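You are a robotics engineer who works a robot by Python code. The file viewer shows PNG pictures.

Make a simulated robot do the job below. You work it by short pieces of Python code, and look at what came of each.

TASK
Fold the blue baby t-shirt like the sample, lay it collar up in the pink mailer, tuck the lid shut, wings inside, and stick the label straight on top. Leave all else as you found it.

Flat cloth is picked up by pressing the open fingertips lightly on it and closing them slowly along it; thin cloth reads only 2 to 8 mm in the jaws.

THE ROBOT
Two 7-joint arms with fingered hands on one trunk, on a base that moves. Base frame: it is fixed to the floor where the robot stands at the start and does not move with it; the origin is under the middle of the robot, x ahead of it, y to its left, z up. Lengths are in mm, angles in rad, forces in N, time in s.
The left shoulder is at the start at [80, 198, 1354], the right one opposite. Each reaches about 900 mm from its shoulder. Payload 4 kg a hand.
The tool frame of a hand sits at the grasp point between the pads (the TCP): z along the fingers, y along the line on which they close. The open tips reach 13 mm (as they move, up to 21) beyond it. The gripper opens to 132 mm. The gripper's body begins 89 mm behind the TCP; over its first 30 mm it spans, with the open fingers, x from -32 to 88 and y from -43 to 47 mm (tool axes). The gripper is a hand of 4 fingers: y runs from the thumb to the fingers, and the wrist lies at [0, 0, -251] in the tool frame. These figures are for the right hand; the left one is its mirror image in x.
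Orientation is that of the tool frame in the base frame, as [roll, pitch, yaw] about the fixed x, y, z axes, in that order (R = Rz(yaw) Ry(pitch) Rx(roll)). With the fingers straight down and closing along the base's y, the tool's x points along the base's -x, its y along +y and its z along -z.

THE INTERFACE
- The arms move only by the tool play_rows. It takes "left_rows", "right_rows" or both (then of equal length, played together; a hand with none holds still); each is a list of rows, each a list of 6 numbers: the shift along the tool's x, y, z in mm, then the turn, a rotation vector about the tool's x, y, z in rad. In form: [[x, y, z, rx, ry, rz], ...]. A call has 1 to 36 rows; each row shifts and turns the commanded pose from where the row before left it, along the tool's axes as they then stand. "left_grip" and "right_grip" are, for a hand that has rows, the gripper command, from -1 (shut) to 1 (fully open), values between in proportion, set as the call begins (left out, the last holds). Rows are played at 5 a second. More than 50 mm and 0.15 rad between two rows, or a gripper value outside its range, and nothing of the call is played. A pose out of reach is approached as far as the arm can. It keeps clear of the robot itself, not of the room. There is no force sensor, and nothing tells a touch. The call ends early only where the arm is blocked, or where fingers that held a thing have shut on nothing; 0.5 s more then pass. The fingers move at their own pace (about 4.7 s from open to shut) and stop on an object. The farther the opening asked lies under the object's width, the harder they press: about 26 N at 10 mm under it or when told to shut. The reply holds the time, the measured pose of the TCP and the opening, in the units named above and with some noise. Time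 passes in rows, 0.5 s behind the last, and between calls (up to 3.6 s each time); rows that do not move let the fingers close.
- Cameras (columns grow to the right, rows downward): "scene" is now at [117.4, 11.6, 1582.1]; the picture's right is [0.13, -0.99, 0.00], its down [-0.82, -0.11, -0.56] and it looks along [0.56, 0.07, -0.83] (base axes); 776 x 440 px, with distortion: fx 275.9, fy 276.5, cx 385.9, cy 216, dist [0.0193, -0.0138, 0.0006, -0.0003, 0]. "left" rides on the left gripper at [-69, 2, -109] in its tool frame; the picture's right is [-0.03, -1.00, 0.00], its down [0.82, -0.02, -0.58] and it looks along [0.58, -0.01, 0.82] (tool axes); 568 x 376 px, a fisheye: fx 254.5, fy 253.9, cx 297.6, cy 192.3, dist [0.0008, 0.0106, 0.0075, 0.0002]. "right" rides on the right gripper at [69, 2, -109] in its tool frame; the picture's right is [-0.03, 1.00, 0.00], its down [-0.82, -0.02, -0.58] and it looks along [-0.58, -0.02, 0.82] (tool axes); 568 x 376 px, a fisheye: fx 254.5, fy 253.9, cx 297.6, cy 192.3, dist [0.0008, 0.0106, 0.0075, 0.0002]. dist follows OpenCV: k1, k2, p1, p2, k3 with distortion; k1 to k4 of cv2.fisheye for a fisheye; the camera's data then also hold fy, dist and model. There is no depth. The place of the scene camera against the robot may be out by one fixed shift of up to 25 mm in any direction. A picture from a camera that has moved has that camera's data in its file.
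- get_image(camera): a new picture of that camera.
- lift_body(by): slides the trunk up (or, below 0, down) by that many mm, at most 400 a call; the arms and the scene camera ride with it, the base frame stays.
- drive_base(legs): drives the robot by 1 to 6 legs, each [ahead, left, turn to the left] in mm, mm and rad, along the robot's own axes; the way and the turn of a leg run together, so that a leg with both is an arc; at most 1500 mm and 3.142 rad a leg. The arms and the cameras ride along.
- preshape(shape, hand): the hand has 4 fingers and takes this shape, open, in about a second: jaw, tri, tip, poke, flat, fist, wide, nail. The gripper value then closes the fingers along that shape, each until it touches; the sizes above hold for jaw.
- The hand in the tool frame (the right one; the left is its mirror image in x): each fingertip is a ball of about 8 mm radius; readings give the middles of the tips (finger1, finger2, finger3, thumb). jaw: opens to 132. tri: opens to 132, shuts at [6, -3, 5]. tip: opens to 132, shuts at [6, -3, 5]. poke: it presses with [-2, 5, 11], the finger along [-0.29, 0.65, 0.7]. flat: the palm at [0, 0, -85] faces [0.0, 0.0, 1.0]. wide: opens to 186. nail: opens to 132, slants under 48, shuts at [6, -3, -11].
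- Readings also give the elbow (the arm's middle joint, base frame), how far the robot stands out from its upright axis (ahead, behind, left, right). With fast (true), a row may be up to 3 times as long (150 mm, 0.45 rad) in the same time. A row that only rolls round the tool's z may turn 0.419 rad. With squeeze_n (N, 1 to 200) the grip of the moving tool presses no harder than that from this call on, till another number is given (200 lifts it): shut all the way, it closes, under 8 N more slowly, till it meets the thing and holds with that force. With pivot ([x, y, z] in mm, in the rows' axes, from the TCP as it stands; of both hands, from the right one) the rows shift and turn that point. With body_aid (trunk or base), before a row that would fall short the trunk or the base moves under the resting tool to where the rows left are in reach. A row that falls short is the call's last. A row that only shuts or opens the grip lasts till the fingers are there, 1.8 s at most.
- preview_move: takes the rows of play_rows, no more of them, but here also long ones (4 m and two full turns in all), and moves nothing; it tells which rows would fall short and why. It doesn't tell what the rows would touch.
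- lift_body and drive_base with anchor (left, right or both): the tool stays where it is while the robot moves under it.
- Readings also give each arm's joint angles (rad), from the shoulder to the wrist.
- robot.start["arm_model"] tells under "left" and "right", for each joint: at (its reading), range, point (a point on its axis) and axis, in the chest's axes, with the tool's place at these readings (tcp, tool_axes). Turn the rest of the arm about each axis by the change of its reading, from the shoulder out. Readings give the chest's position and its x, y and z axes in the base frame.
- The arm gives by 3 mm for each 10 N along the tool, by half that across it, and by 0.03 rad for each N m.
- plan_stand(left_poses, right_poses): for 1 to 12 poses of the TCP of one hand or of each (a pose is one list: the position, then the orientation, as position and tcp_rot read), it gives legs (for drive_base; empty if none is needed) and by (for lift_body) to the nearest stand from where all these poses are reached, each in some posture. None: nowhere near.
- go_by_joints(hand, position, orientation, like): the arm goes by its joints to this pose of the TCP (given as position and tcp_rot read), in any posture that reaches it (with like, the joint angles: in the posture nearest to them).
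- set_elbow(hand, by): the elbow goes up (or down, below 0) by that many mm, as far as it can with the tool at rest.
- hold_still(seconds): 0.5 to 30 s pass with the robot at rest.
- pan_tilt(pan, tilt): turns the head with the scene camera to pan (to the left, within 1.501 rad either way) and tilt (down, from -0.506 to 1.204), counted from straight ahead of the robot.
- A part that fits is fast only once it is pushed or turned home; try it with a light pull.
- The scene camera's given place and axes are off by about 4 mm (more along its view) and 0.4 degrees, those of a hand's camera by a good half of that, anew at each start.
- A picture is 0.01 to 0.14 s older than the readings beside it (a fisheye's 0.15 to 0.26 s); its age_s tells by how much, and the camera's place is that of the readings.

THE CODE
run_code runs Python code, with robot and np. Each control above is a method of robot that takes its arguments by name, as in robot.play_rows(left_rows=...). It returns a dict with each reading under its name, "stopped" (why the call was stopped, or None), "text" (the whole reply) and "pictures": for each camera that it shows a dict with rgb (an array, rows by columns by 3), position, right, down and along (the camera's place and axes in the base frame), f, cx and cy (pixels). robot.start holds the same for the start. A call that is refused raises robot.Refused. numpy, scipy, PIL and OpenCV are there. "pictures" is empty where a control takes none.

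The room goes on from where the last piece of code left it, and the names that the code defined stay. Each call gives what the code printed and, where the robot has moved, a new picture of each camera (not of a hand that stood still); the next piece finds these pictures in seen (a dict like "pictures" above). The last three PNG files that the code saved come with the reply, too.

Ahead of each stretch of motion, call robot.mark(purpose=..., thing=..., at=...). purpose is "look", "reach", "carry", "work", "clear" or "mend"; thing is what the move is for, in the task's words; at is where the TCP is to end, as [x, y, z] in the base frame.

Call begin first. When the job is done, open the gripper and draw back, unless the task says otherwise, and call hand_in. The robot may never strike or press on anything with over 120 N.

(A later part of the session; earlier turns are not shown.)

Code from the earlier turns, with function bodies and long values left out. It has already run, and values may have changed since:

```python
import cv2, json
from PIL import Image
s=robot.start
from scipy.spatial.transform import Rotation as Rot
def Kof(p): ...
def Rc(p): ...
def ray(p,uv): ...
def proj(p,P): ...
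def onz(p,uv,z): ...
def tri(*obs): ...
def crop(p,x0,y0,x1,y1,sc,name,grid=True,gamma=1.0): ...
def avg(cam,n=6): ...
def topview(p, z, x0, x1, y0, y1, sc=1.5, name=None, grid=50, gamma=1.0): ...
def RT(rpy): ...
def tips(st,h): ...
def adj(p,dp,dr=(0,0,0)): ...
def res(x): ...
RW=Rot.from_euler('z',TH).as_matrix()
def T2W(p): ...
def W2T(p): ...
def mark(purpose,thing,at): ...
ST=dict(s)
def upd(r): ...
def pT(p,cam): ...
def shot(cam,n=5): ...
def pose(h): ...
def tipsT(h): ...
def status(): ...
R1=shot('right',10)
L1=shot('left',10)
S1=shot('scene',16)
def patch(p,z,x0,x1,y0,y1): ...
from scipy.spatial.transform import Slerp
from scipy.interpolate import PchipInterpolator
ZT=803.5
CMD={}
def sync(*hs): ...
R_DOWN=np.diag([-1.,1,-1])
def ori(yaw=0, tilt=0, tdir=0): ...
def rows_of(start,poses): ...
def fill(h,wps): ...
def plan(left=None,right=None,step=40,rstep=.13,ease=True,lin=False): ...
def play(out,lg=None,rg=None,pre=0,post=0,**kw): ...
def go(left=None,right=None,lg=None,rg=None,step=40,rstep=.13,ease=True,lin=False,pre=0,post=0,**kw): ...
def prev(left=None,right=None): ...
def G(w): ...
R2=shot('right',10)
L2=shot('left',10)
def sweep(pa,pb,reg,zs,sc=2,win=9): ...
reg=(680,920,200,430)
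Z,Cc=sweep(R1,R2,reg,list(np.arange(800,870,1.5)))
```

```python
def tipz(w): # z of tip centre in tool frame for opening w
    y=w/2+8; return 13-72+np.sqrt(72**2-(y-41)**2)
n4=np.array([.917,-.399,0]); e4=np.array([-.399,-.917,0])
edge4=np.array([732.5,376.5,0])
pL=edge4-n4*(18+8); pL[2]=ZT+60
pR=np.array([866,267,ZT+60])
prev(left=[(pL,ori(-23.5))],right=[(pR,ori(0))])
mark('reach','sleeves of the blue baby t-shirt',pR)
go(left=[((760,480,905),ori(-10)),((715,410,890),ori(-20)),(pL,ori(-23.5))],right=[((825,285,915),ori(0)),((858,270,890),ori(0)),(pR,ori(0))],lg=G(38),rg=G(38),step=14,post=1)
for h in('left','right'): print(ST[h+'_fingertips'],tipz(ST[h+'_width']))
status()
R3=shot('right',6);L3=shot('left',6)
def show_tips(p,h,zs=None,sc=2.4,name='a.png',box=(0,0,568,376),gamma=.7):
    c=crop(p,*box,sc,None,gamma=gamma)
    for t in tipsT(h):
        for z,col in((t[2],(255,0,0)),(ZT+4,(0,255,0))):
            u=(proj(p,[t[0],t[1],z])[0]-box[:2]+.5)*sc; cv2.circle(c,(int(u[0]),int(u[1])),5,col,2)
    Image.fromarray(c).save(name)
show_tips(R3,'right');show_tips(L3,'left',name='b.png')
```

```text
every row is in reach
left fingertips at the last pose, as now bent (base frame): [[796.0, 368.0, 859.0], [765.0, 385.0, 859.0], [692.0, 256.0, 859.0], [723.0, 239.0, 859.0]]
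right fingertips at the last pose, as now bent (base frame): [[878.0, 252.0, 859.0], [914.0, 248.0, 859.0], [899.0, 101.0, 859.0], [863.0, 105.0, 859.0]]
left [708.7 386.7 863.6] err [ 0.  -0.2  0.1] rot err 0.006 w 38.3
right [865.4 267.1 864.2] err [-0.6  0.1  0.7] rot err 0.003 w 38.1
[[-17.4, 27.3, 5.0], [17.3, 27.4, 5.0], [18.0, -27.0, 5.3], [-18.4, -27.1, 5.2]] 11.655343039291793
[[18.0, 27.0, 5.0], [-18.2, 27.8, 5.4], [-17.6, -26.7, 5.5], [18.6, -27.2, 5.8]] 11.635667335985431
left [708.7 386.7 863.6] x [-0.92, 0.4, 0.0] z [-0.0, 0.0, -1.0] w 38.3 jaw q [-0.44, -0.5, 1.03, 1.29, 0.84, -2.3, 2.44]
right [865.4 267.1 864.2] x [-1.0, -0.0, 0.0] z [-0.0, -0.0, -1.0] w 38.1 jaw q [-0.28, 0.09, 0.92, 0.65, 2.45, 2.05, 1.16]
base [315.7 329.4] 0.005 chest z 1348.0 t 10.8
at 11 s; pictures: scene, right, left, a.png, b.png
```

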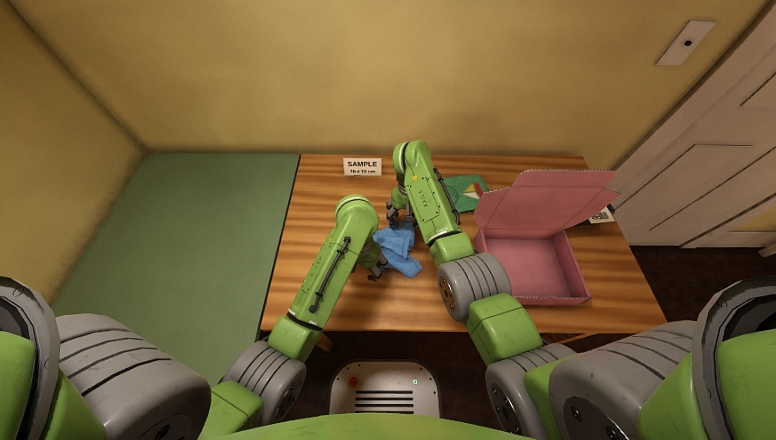

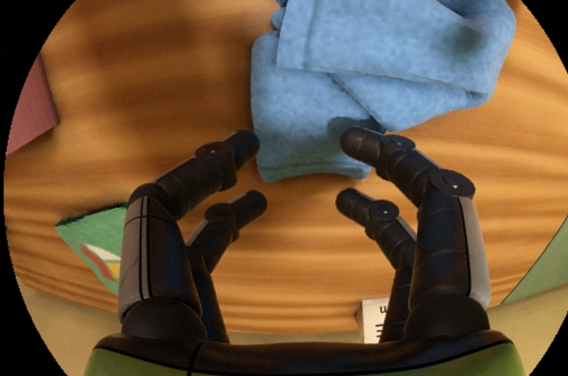

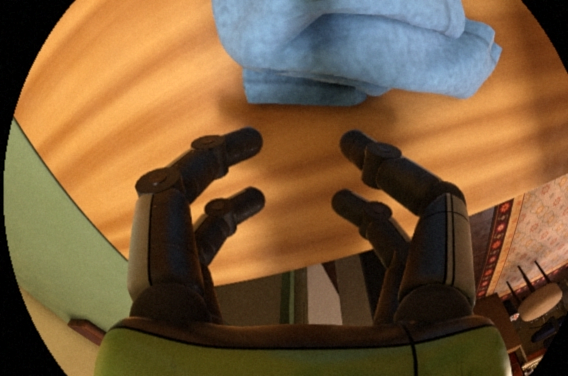

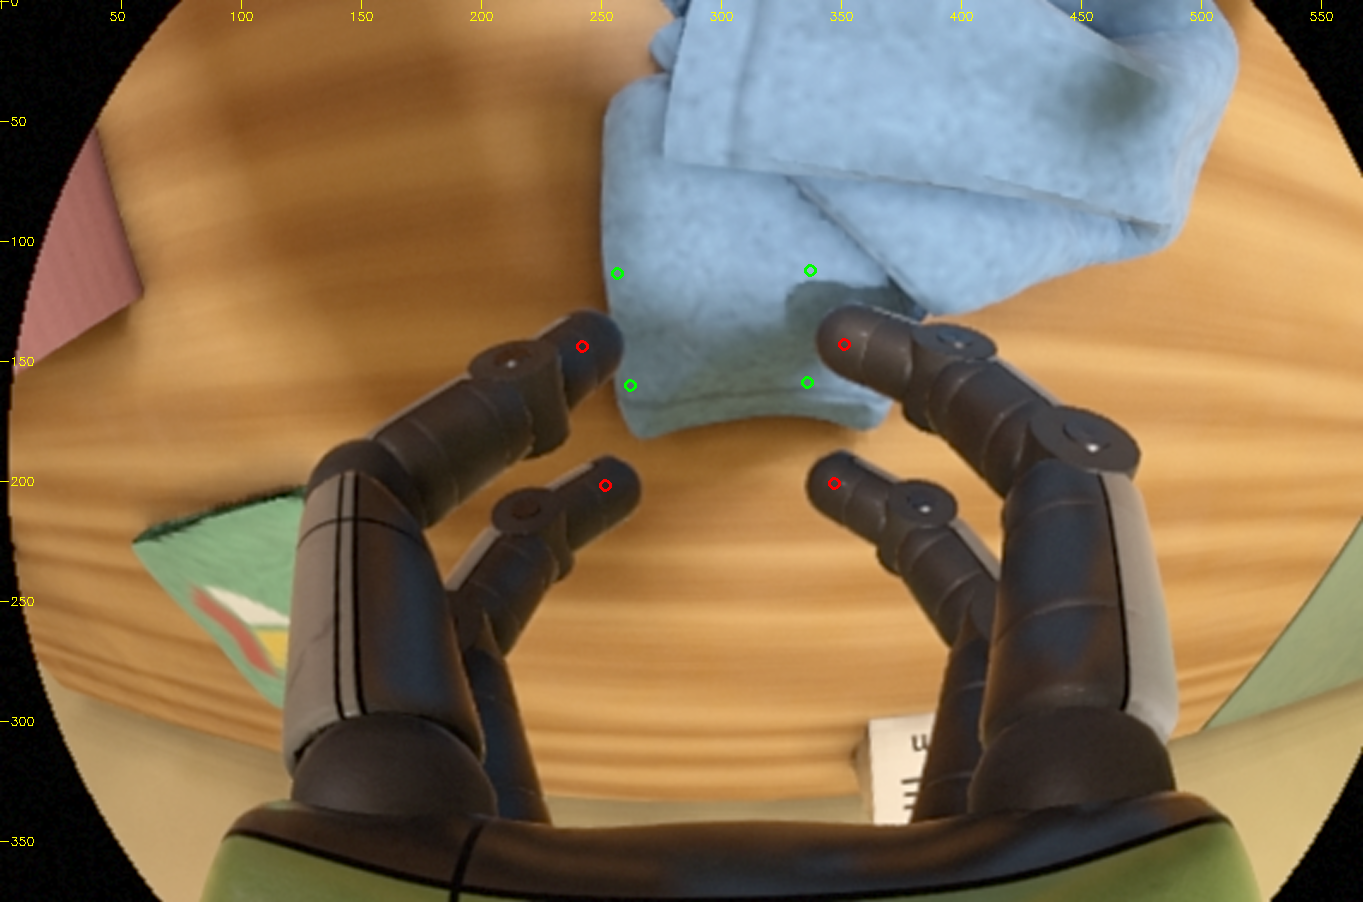

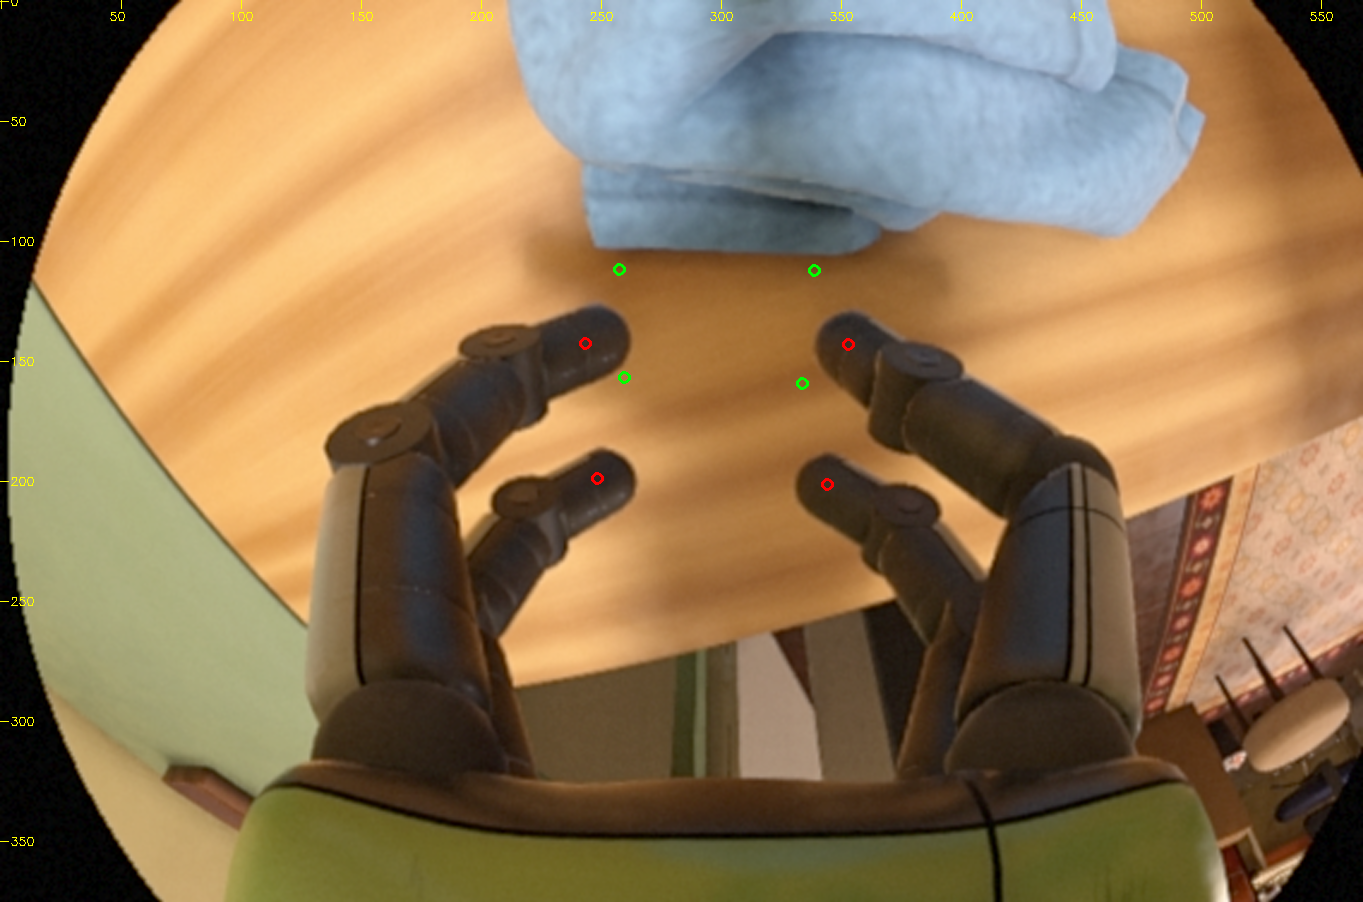

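```python
def Z(p,h): return np.array([p[0],p[1],ZT+13+h])
gl=edge4-n4*(18-17)
gr=np.array([867,269,0])
mark('reach','sleeves of the blue baby t-shirt',Z(gr,1))
go(left=[Z(pL,16),Z(gl-n4*6,9),Z(gl,6),Z(gl,1)],right=[Z(gr,24),Z(gr,14),Z(gr,6),Z(gr,1)],step=10)
for h in('left','right'): print(ST[h+'_fingertips'])
R4=shot('right',4);L4=shot('left',4)
Image.fromarray(np.vstack([crop(R4,130,0,470,230,3.5,None,gamma=.7),crop(L4,130,0,470,230,3.5,None,gamma=.7)])).save('a.png')
```

```text
left [730.1 377.  818. ] err [-1.5  0.1  0.5] rot err 0.006 w 38.3
right [866.6 269.4 821. ] err [-0.4  0.4  3.5] rot err 0.003 w 38.1
[[-17.4, 27.3, 5.0], [17.3, 27.4, 5.0], [18.0, -27.0, 5.3], [-18.4, -27.1, 5.2]]
[[18.1, 26.3, 5.3], [-18.2, 27.8, 5.4], [-17.6, -26.7, 5.5], [18.6, -27.2, 5.8]]
at 13 s; pictures: scene, right, left, a.png
```

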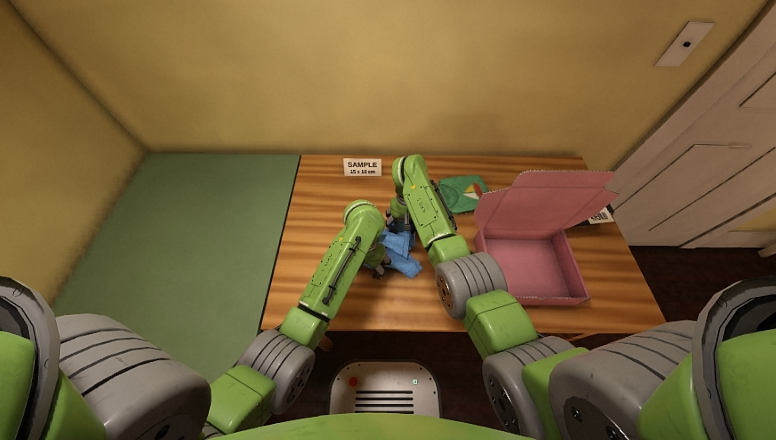

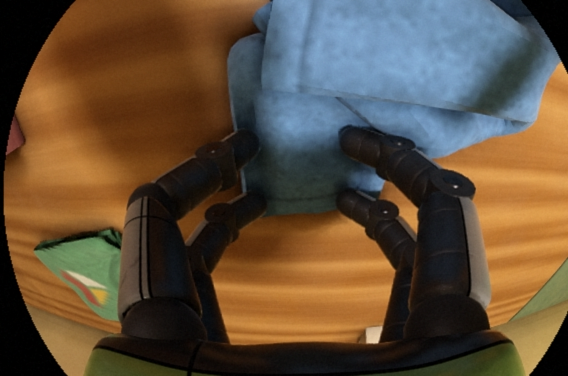

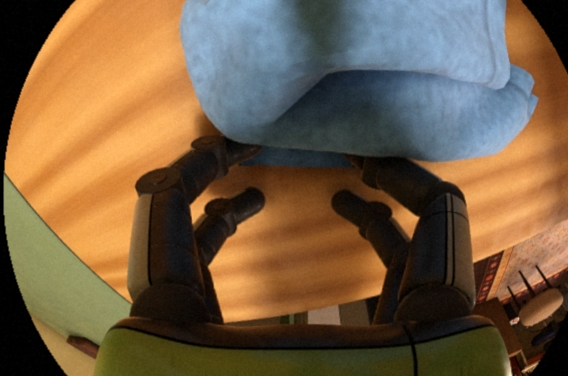

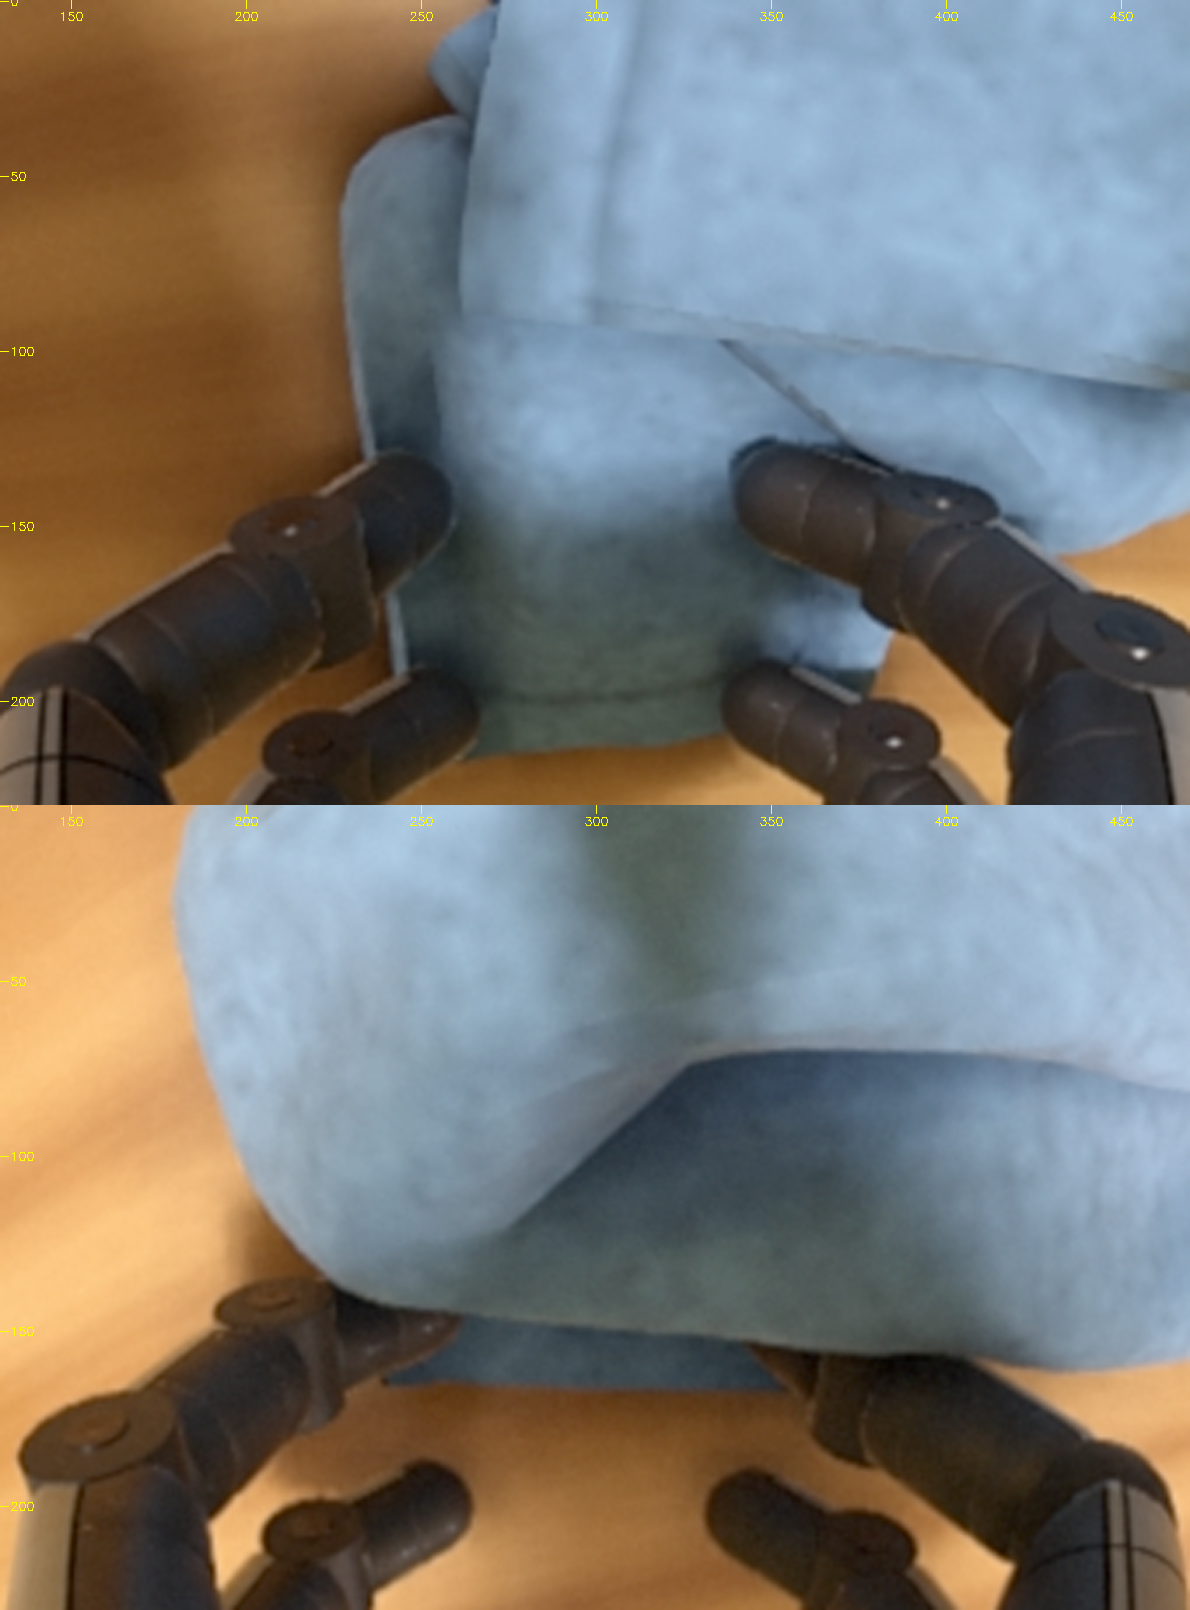

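```python
mark('reach','sleeves of the blue baby t-shirt',Z(gr,1))
go(left=[Z(gl,-1.5)],right=[Z(gr,1.5)],step=2,ease=False)
r=go(left=[Z(gl,-1.5)],right=[Z(gr,1.5)],lg=-1,rg=-1,post=7)
for h in('left','right'): print(ST[h+'_fingertips'])
R4=shot('right',4);L4=shot('left',4)
Image.fromarray(np.vstack([crop(R4,130,60,470,260,3.5,None,gamma=.7),crop(L4,130,60,470,260,3.5,None,gamma=.7)])).save('a.png')
```

```text
left [730.9 376.8 815.5] err [-0.7 -0.   0.5] rot err 0.006 w 38.3
right [866.8 269.4 820.8] err [-0.2  0.4  2.8] rot err 0.005 w 38.1
left [731.  376.7 816.5] err [-0.5 -0.2  1.5] rot err 0.004 w 0.0
right [867.1 269.1 820.6] err [0.1 0.1 2.6] rot err 0.002 w 0.0
[[-18.0, 9.4, 6.7], [18.3, 4.9, 5.9], [18.2, -3.9, 6.4], [-18.2, -7.3, 6.6]]
[[18.0, 12.0, 5.1], [-18.2, 8.2, 6.8], [-18.0, -7.0, 6.9], [18.5, -4.1, 6.3]]
at 18 s; pictures: scene, right, left, a.png
```

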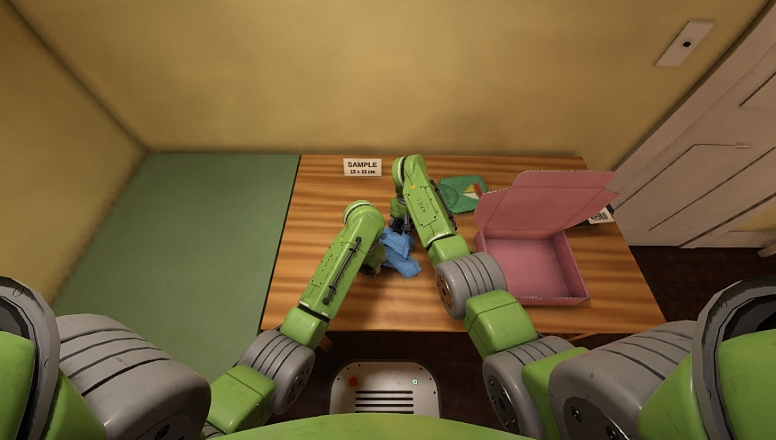

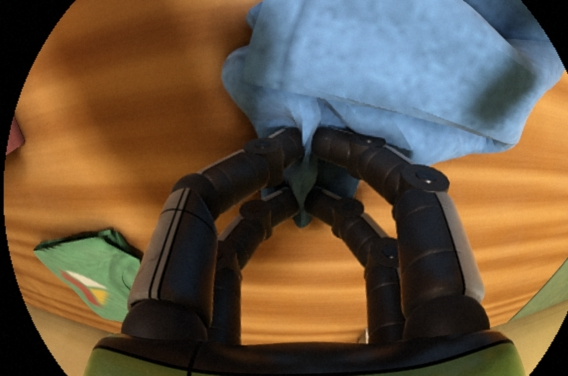

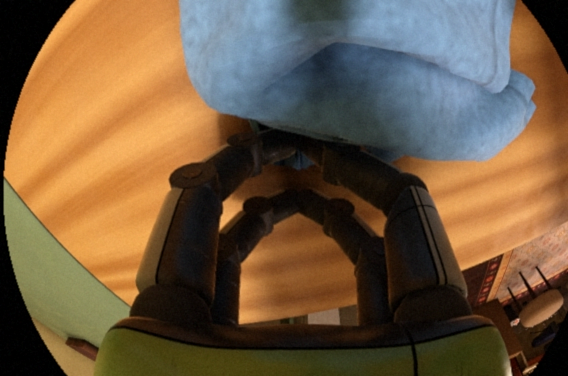

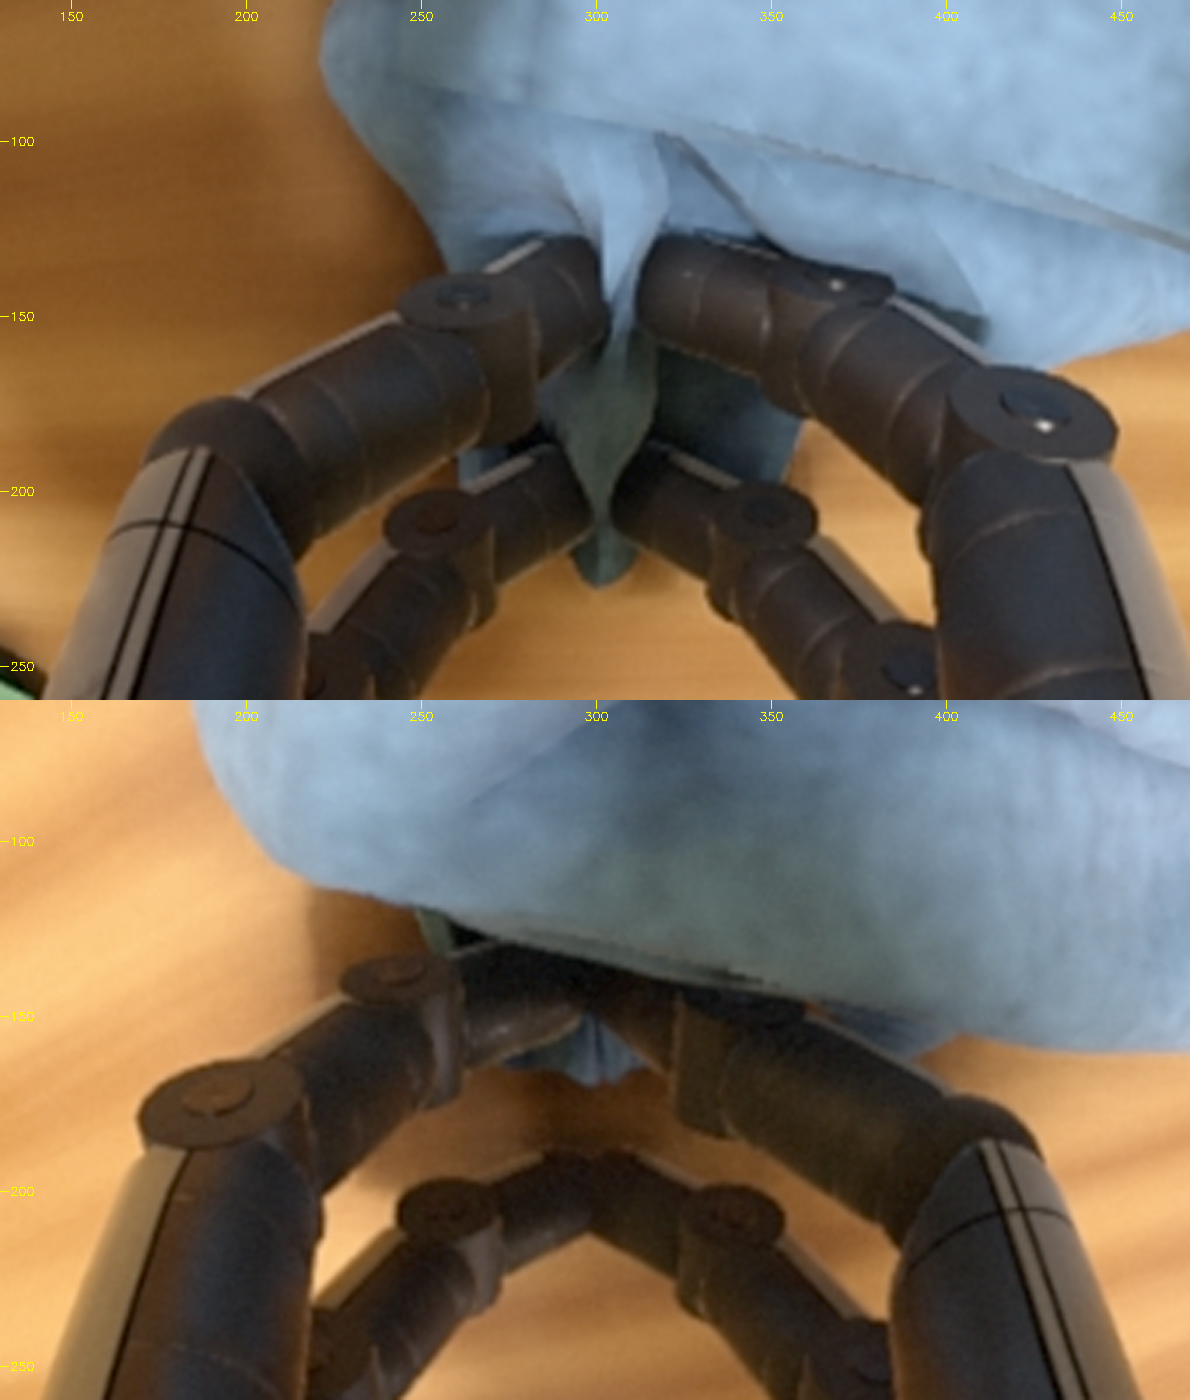

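```python
Lw=[((728,392,860),ori(-30)),((755,440,960),ori(-60)),((780,480,1070),ori(-90))]
Rw=[((872,258,865),ori(-6)),((835,235,965),ori(-48)),((780,205,1070),ori(-90))]
prev(left=Lw,right=Rw)
mark('work','blue baby t-shirt',Rw[-1][0])
go(left=Lw,right=Rw,step=22)
status()
for h in('left','right'): print(ST[h+'_fingertips'])
S2=shot('scene',5);crop(S2,270,110,520,320,5,'a.png')
```

```text
left hand would fall short: row 3 (row 3: joint 3, 6 at its end (1 is at the shoulder); short by 37.0 mm and 0.157 rad; the last pose is in reach with the trunk moved by 50.0 mm; with body_aid the robot looks for a place from which the rows are in reach)
right hand would fall short: row 3 (row 3: joint 3, 6 at its end (1 is at the shoulder); short by 26.0 mm and 0.14 rad; the last pose is in reach with the trunk moved by 50.0 mm; with body_aid the robot looks for a place from which the rows are in reach)
left fingertips at the last pose, as now bent (base frame): [[832.0, 378.0, 1065.0], [832.0, 414.0, 1065.0], [823.0, 415.0, 1065.0], [816.0, 380.0, 1065.0]]
right fingertips at the last pose
left [ 773.   468.4 1036.2] err [ -7.  -11.6 -33.8] rot err 0.157 w 0.0
right [ 795.2  213.7 1043.2] err [ 15.2   8.7 -26.8] rot err 0.187 w 0.0
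left [ 773.   468.4 1036.2] x [-0.16, 0.99, 0.0] z [0.0, 0.0, -1.0] w 0.0 jaw q [-0.16, -0.47, 1.65, 0.89, 1.29, -2.86, 1.61]
right [ 795.2  213.7 1043.2] x [-0.19, 0.98, 0.0] z [0.0, 0.0, -1.0] w 0.0 jaw q [-0.2, -0.32, 1.58, 0.8, 1.83, 2.88, 1.84]
base [315.6 329.4] 0.005 chest z 1358.0 t 24.7
[[-18.0, 9.4, 6.7], [18.3, 4.9, 5.9], [18.2, -3.9, 6.4], [-18.8, -7.2, 6.0]]
[[17.8, 9.5, 4.5], [-18.1, 7.0, 7.3], [-18.0, -7.0, 6.9], [17.5, -4.1, 5.2]]
at 25 s; pictures: scene, right, left, a.png
```

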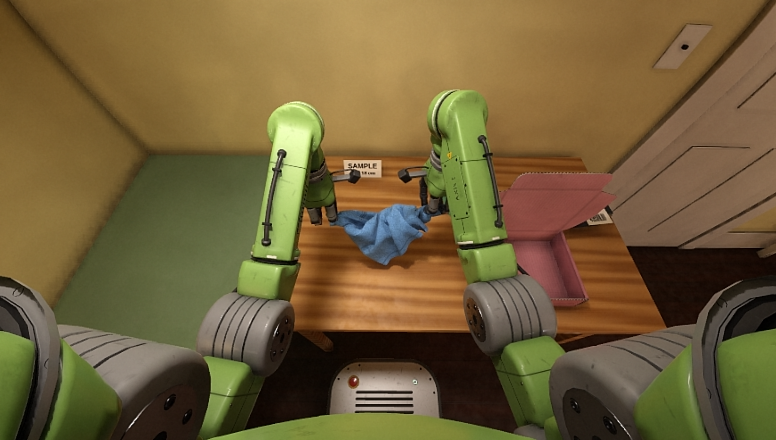

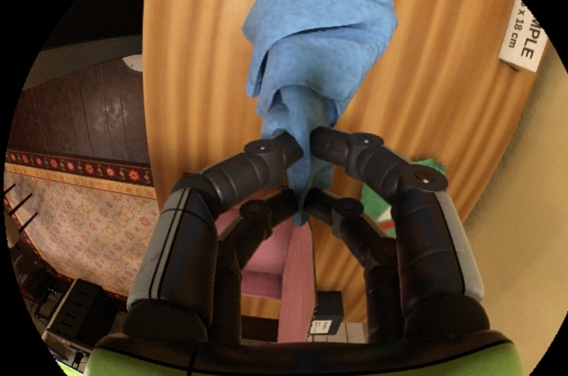

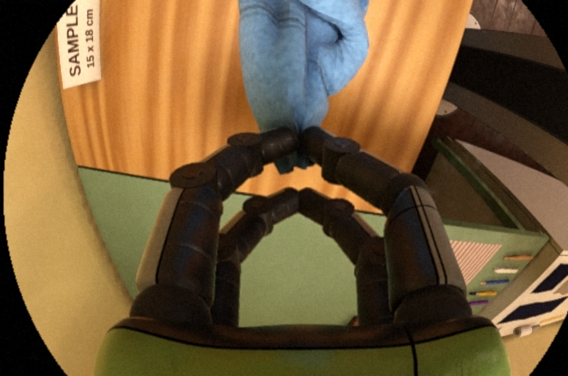

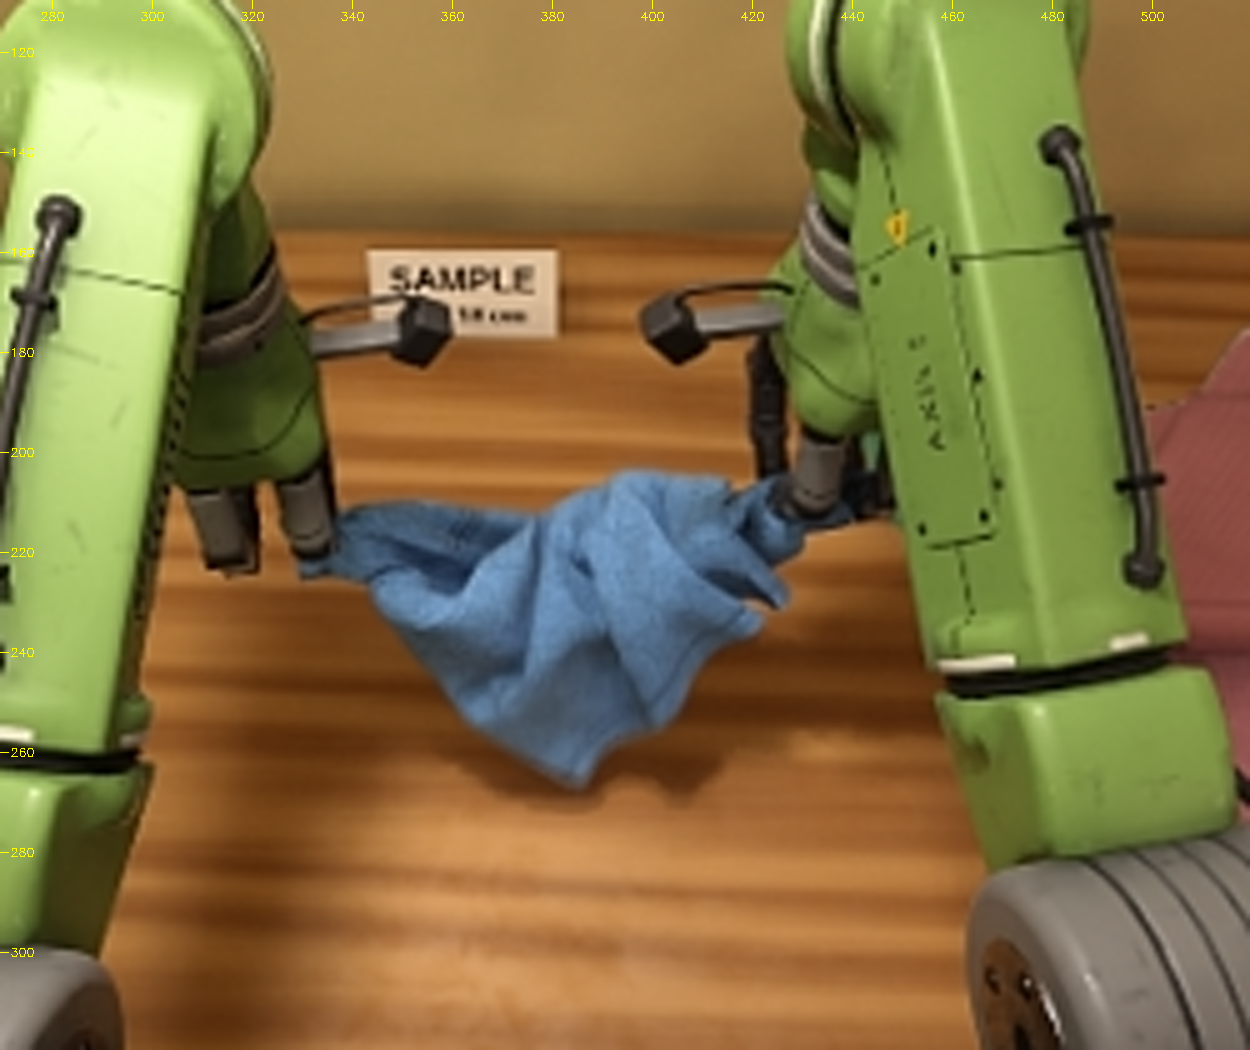

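```python
sync()
AM=s['arm_model']
def fk(h,q,all_=False):
    m=AM[h]; R=np.eye(3); t=np.zeros(3); pts=[];axs=[]
    for i in range(7):
        a=np.array(m['axis'][i]);a/=np.linalg.norm(a); p=np.array(m['point'][i])
        pts.append(R@p+t); axs.append(R@a)
        Ri=Rot.from_rotvec(a*(q[i]-m['at'][i])).as_matrix()
        t=t+R@(p-Ri@p); R=R@Ri
    P=R@np.array(m['tcp'])+t; Q=R@np.array(m['tool_axes']).T
    return (P,Q,np.array(pts),np.array(axs)) if all_ else (P,Q)
def chest(dz=0,base=None):
    if base is not None: return np.array([base[0],base[1],base[3]],float),Rot.from_euler('z',base[2]).as_matrix()
    return W2T(ST['chest position'])+[0,0,dz], RW.T@np.array(ST['chest axes']).T
def ik(h,p,R,q0=None,dz=0,base=None,marg=.06):
    c,C=chest(dz,base); pc=C.T@(np.array(p,float)-c); Rc_=C.T@R
    lo,hi=np.array(AM[h]['range']).T; lo=lo+marg;hi=hi-marg
    q=np.clip(np.array(ST[h+'_joint angles'] if q0 is None else q0,float),lo,hi)
    for it in range(80):
        P,Q,pts,axs=fk(h,q,True)
        e=np.r_[(pc-P)/300,Rot.from_matrix(Rc_@Q.T).as_rotvec()]
        if np.linalg.norm(e)<1e-3: break
        J=np.vstack([np.cross(axs,P-pts).T/300,axs.T]); act=np.ones(7,bool)
        for _ in range(3):
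            Ja=J*act; dq=Ja.T@np.linalg.solve(Ja@Ja.T+1e-3*np.eye(6),e)
            bad=((q<=lo+1e-6)&(dq<0))|((q>=hi-1e-6)&(dq>0))
            if not bad.any(): break
            act&=~bad
        dq*=min(1,.25/(np.abs(dq).max()+1e-9)); q=np.clip(q+dq,lo,hi)
    return q,float(np.linalg.norm(e[:3])*300),float(np.linalg.norm(e[3:]))
def chk(h,wps,dz=0,base=None,q0=None,verbose=True):
    q=q0; ok=True
    for p,R in wps:
        q,a,b=ik(h,p,R,q,dz,base); ok&=a<1.5 and b<.01
        if verbose: print(h,np.array(p,float),'err %.0f %.2f'%(a,b),np.round(q,2).tolist())
    return ok,q
c,C=chest()
for h in('left','right'): print(c+C@fk(h,ST[h+'_joint angles'])[0],pose(h)[0])
for t,z in((0,1040),(20,1100),(30,1150),(40,1180),(50,1220)):
    print(t); chk('left',[((800,520,z),ori(-90,t,0))]); chk('right',[((800,165,z),ori(-90,t,0))])
_play=play
def go(left=None,right=None,lg=None,rg=None,step=40,rstep=.13,ease=True,lin=False,pre=0,post=0,check=True,**kw):
    out=plan(left,right,step,rstep,ease,lin)
    if check:
        n=len(next(iter(out.values()))); idx=sorted(set(np.linspace(0,n-1,min(n,30)).round().astype(int)))
        t=robot.preview_move(**{h+'_rows':rows_of(CMD[h],[v[i] for i in idx]) for h,v in out.items()})['text']
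        if 'every row is in reach' not in t: raise RuntimeError('NOT PLAYED: '+t[:900])
    r=play(out,lg,rg,pre,post,**kw)
    for h in out:
        if np.linalg.norm(pose(h)[0]-CMD[h][0])>12: print('far off, resync',h,r['text'][:300]); sync(h)
    return r
R5=shot('right',6);L5=shot('left',6)
Image.fromarray(np.hstack([crop(R5,220,0,420,240,3.5,None,gamma=.8),crop(L5,200,0,400,240,3.5,None,gamma=.8)])).save('a.png')
```

```text
[ 772.2  467.6 1037.7] [ 773.   468.4 1036.2]
[ 794.2  213.4 1044.1] [ 795.2  213.7 1043.2]
0
left [ 800.  520. 1040.] err 1 0.00 [-0.02, -0.34, 1.6, 0.79, 1.24, -2.8, 1.26]
right [ 800.  165. 1040.] err 1 0.00 [-0.08, -0.34, 1.6, 0.79, 1.9, 2.8, 1.98]
20
left [ 800.  520. 1100.] err 0 0.00 [-0.03, -0.48, 1.43, 1.43, 1.18, -2.75, 1.22]
right [ 800.  165. 1100.] err 0 0.00 [-0.1, -0.5, 1.46, 1.4, 1.95, 2.71, 2.06]
30
left [ 800.  520. 1150.] err 0 0.00 [-0.03, -0.49, 1.4, 1.64, 1.16, -2.74, 1.2]
right [ 800.  165. 1150.] err 0 0.00 [-0.11, -0.53, 1.46, 1.6, 1.97, 2.66, 2.1]
40
left [ 800.  520. 1180.] err 0 0.00 [-0.04, -0.43, 1.23, 1.89, 1.07, -2.64, 1.12]
right [ 800.  165. 1180.] err 0 0.00 [-0.13, -0.51, 1.32, 1.83, 2.04, 2.54, 2.19]
50
left [ 800.  520. 1220.] err 0 0.00 [-0.04, -0.36, 1.11, 2.08, 1.0, -2.56, 1.05]
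right [ 800.  165. 1220.] err 0 0.00 [-0.15, -0.47, 1.23, 2.01, 2.09, 2.43, 2.26]
at 26 s; pictures: a.png
```

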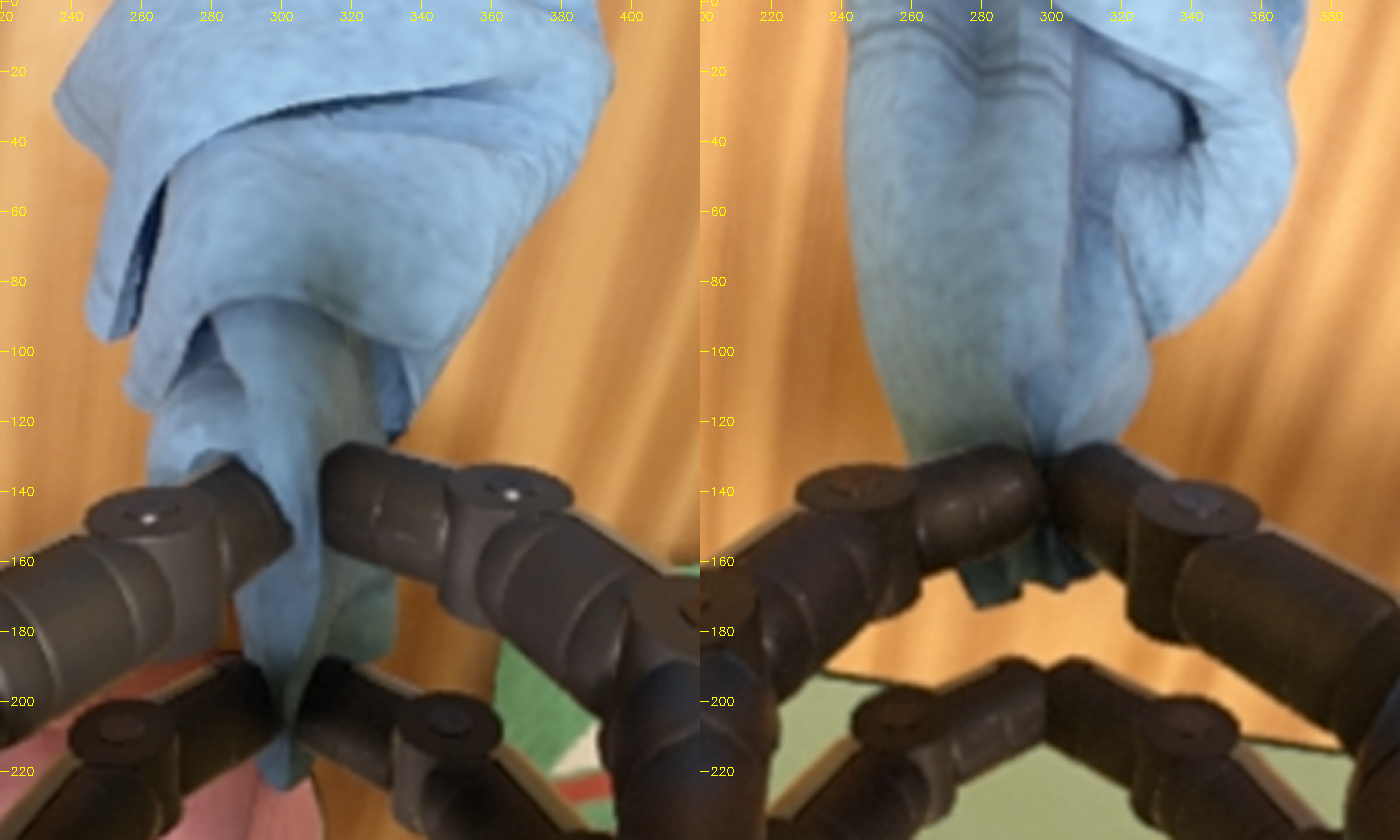

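```python
mark('work','blue baby t-shirt',(800,178,1035))
go(left=[((800,502,1035),ori(-90))],right=[((800,178,1035),ori(-90))],step=15)
for h in('left','right'): print(ST[h+'_fingertips'])
S2=shot('scene',5);crop(S2,290,150,500,310,6,'a.png')
```

```text
left [ 800.3  502.1 1034.5] err [ 0.3  0.1 -0.5] rot err 0.004 w 0.0
right [ 800.3  177.7 1034.8] err [ 0.3 -0.3 -0.2] rot err 0.004 w 0.0
[[-18.0, 9.4, 6.7], [18.3, 4.9, 5.9], [18.2, -3.9, 6.4], [-18.8, -7.2, 6.0]]
[[17.8, 9.5, 4.5], [-18.1, 7.0, 7.3], [-18.0, -7.0, 6.9], [16.8, -4.2, 6.8]]
at 28 s; pictures: scene, right, left, a.png
```

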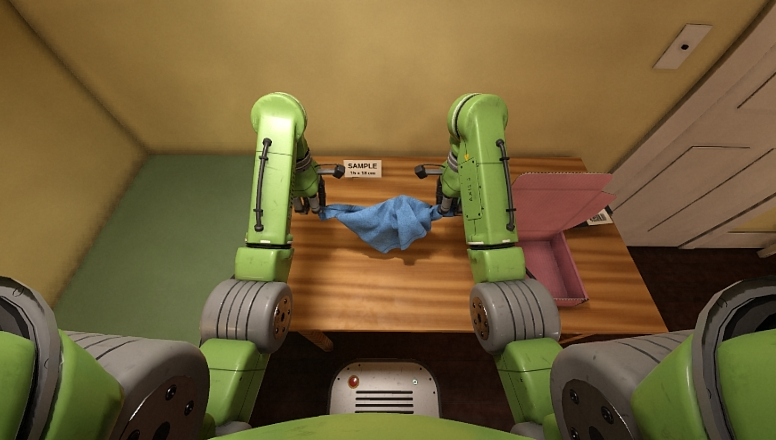

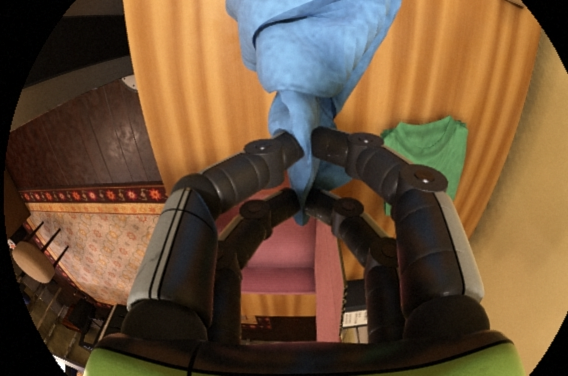

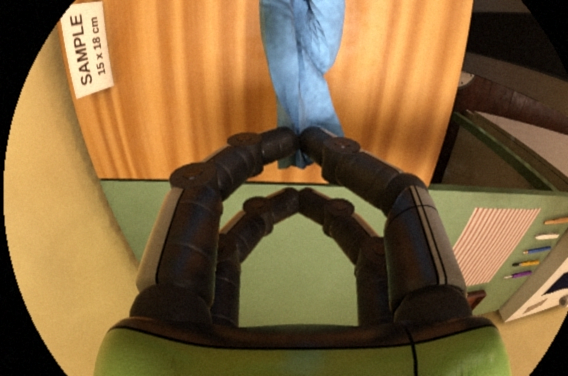

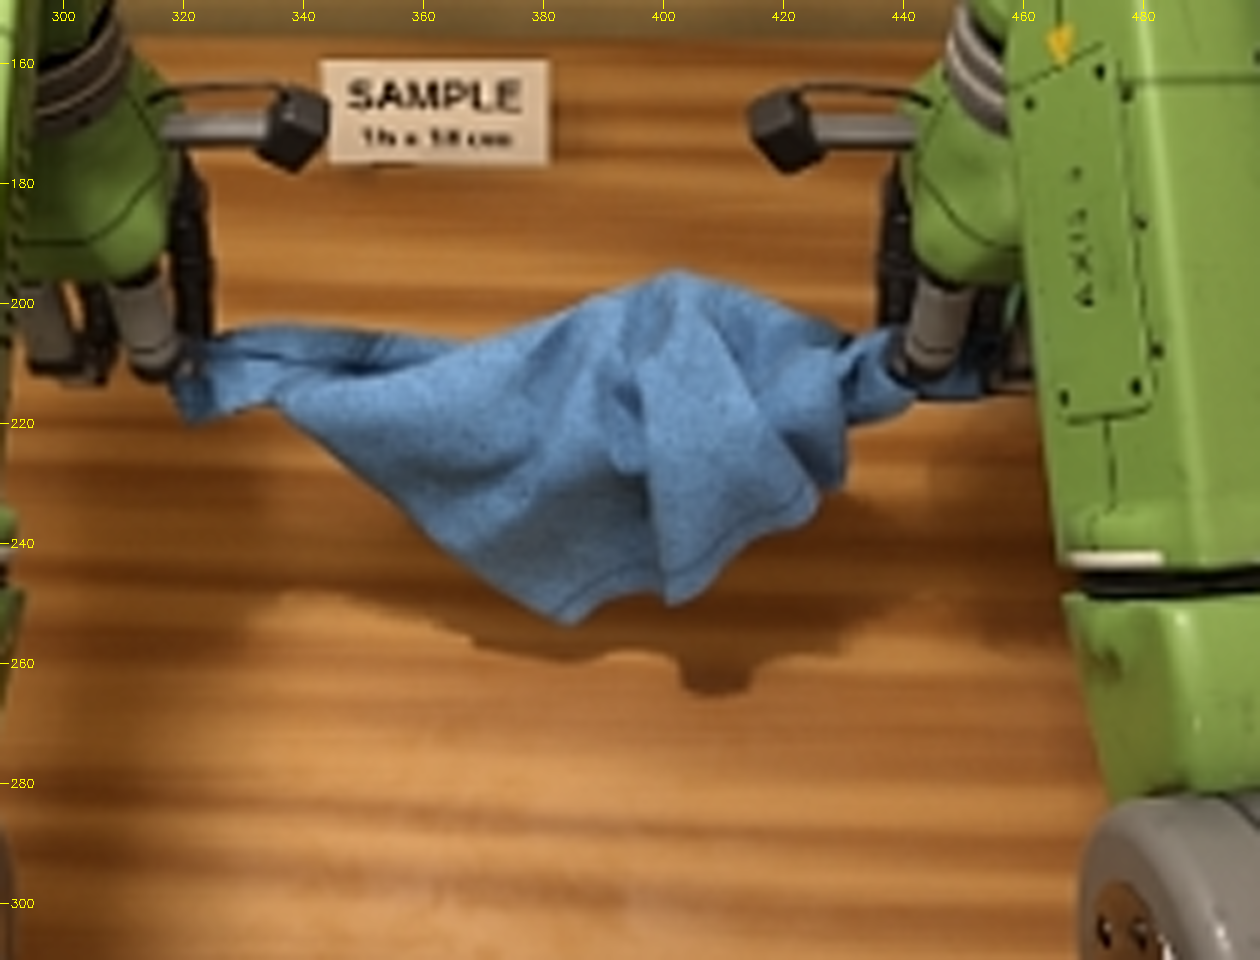

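```python
mark('work','blue baby t-shirt',(800,163,1035))
go(left=[((800,517,1035),ori(-90))],right=[((800,163,1035),ori(-90))],step=8)
for h in('left','right'): print(ST[h+'_fingertips'])
S2=shot('scene',6);crop(S2,290,150,500,310,6,'a.png')
R5=shot('right',6);L5=shot('left',6)
Image.fromarray(np.hstack([crop(R5,220,0,420,240,3.5,None,gamma=.8),crop(L5,200,0,400,240,3.5,None,gamma=.8)])).save('b.png')
```

```text
left [ 800.1  516.8 1034.8] err [ 0.1 -0.2 -0.2] rot err 0.004 w 0.0
right [ 800.7  163.1 1034.3] err [ 0.7  0.1 -0.7] rot err 0.004 w 0.0
[[-18.0, 9.4, 6.7], [18.3, 4.9, 5.9], [18.2, -3.9, 6.4], [-18.8, -7.2, 6.0]]
[[17.8, 9.5, 4.5], [-18.1, 7.0, 7.3], [-18.0, -7.0, 6.9], [16.8, -4.2, 6.8]]
at 31 s; pictures: scene, right, left, a.png, b.png
```

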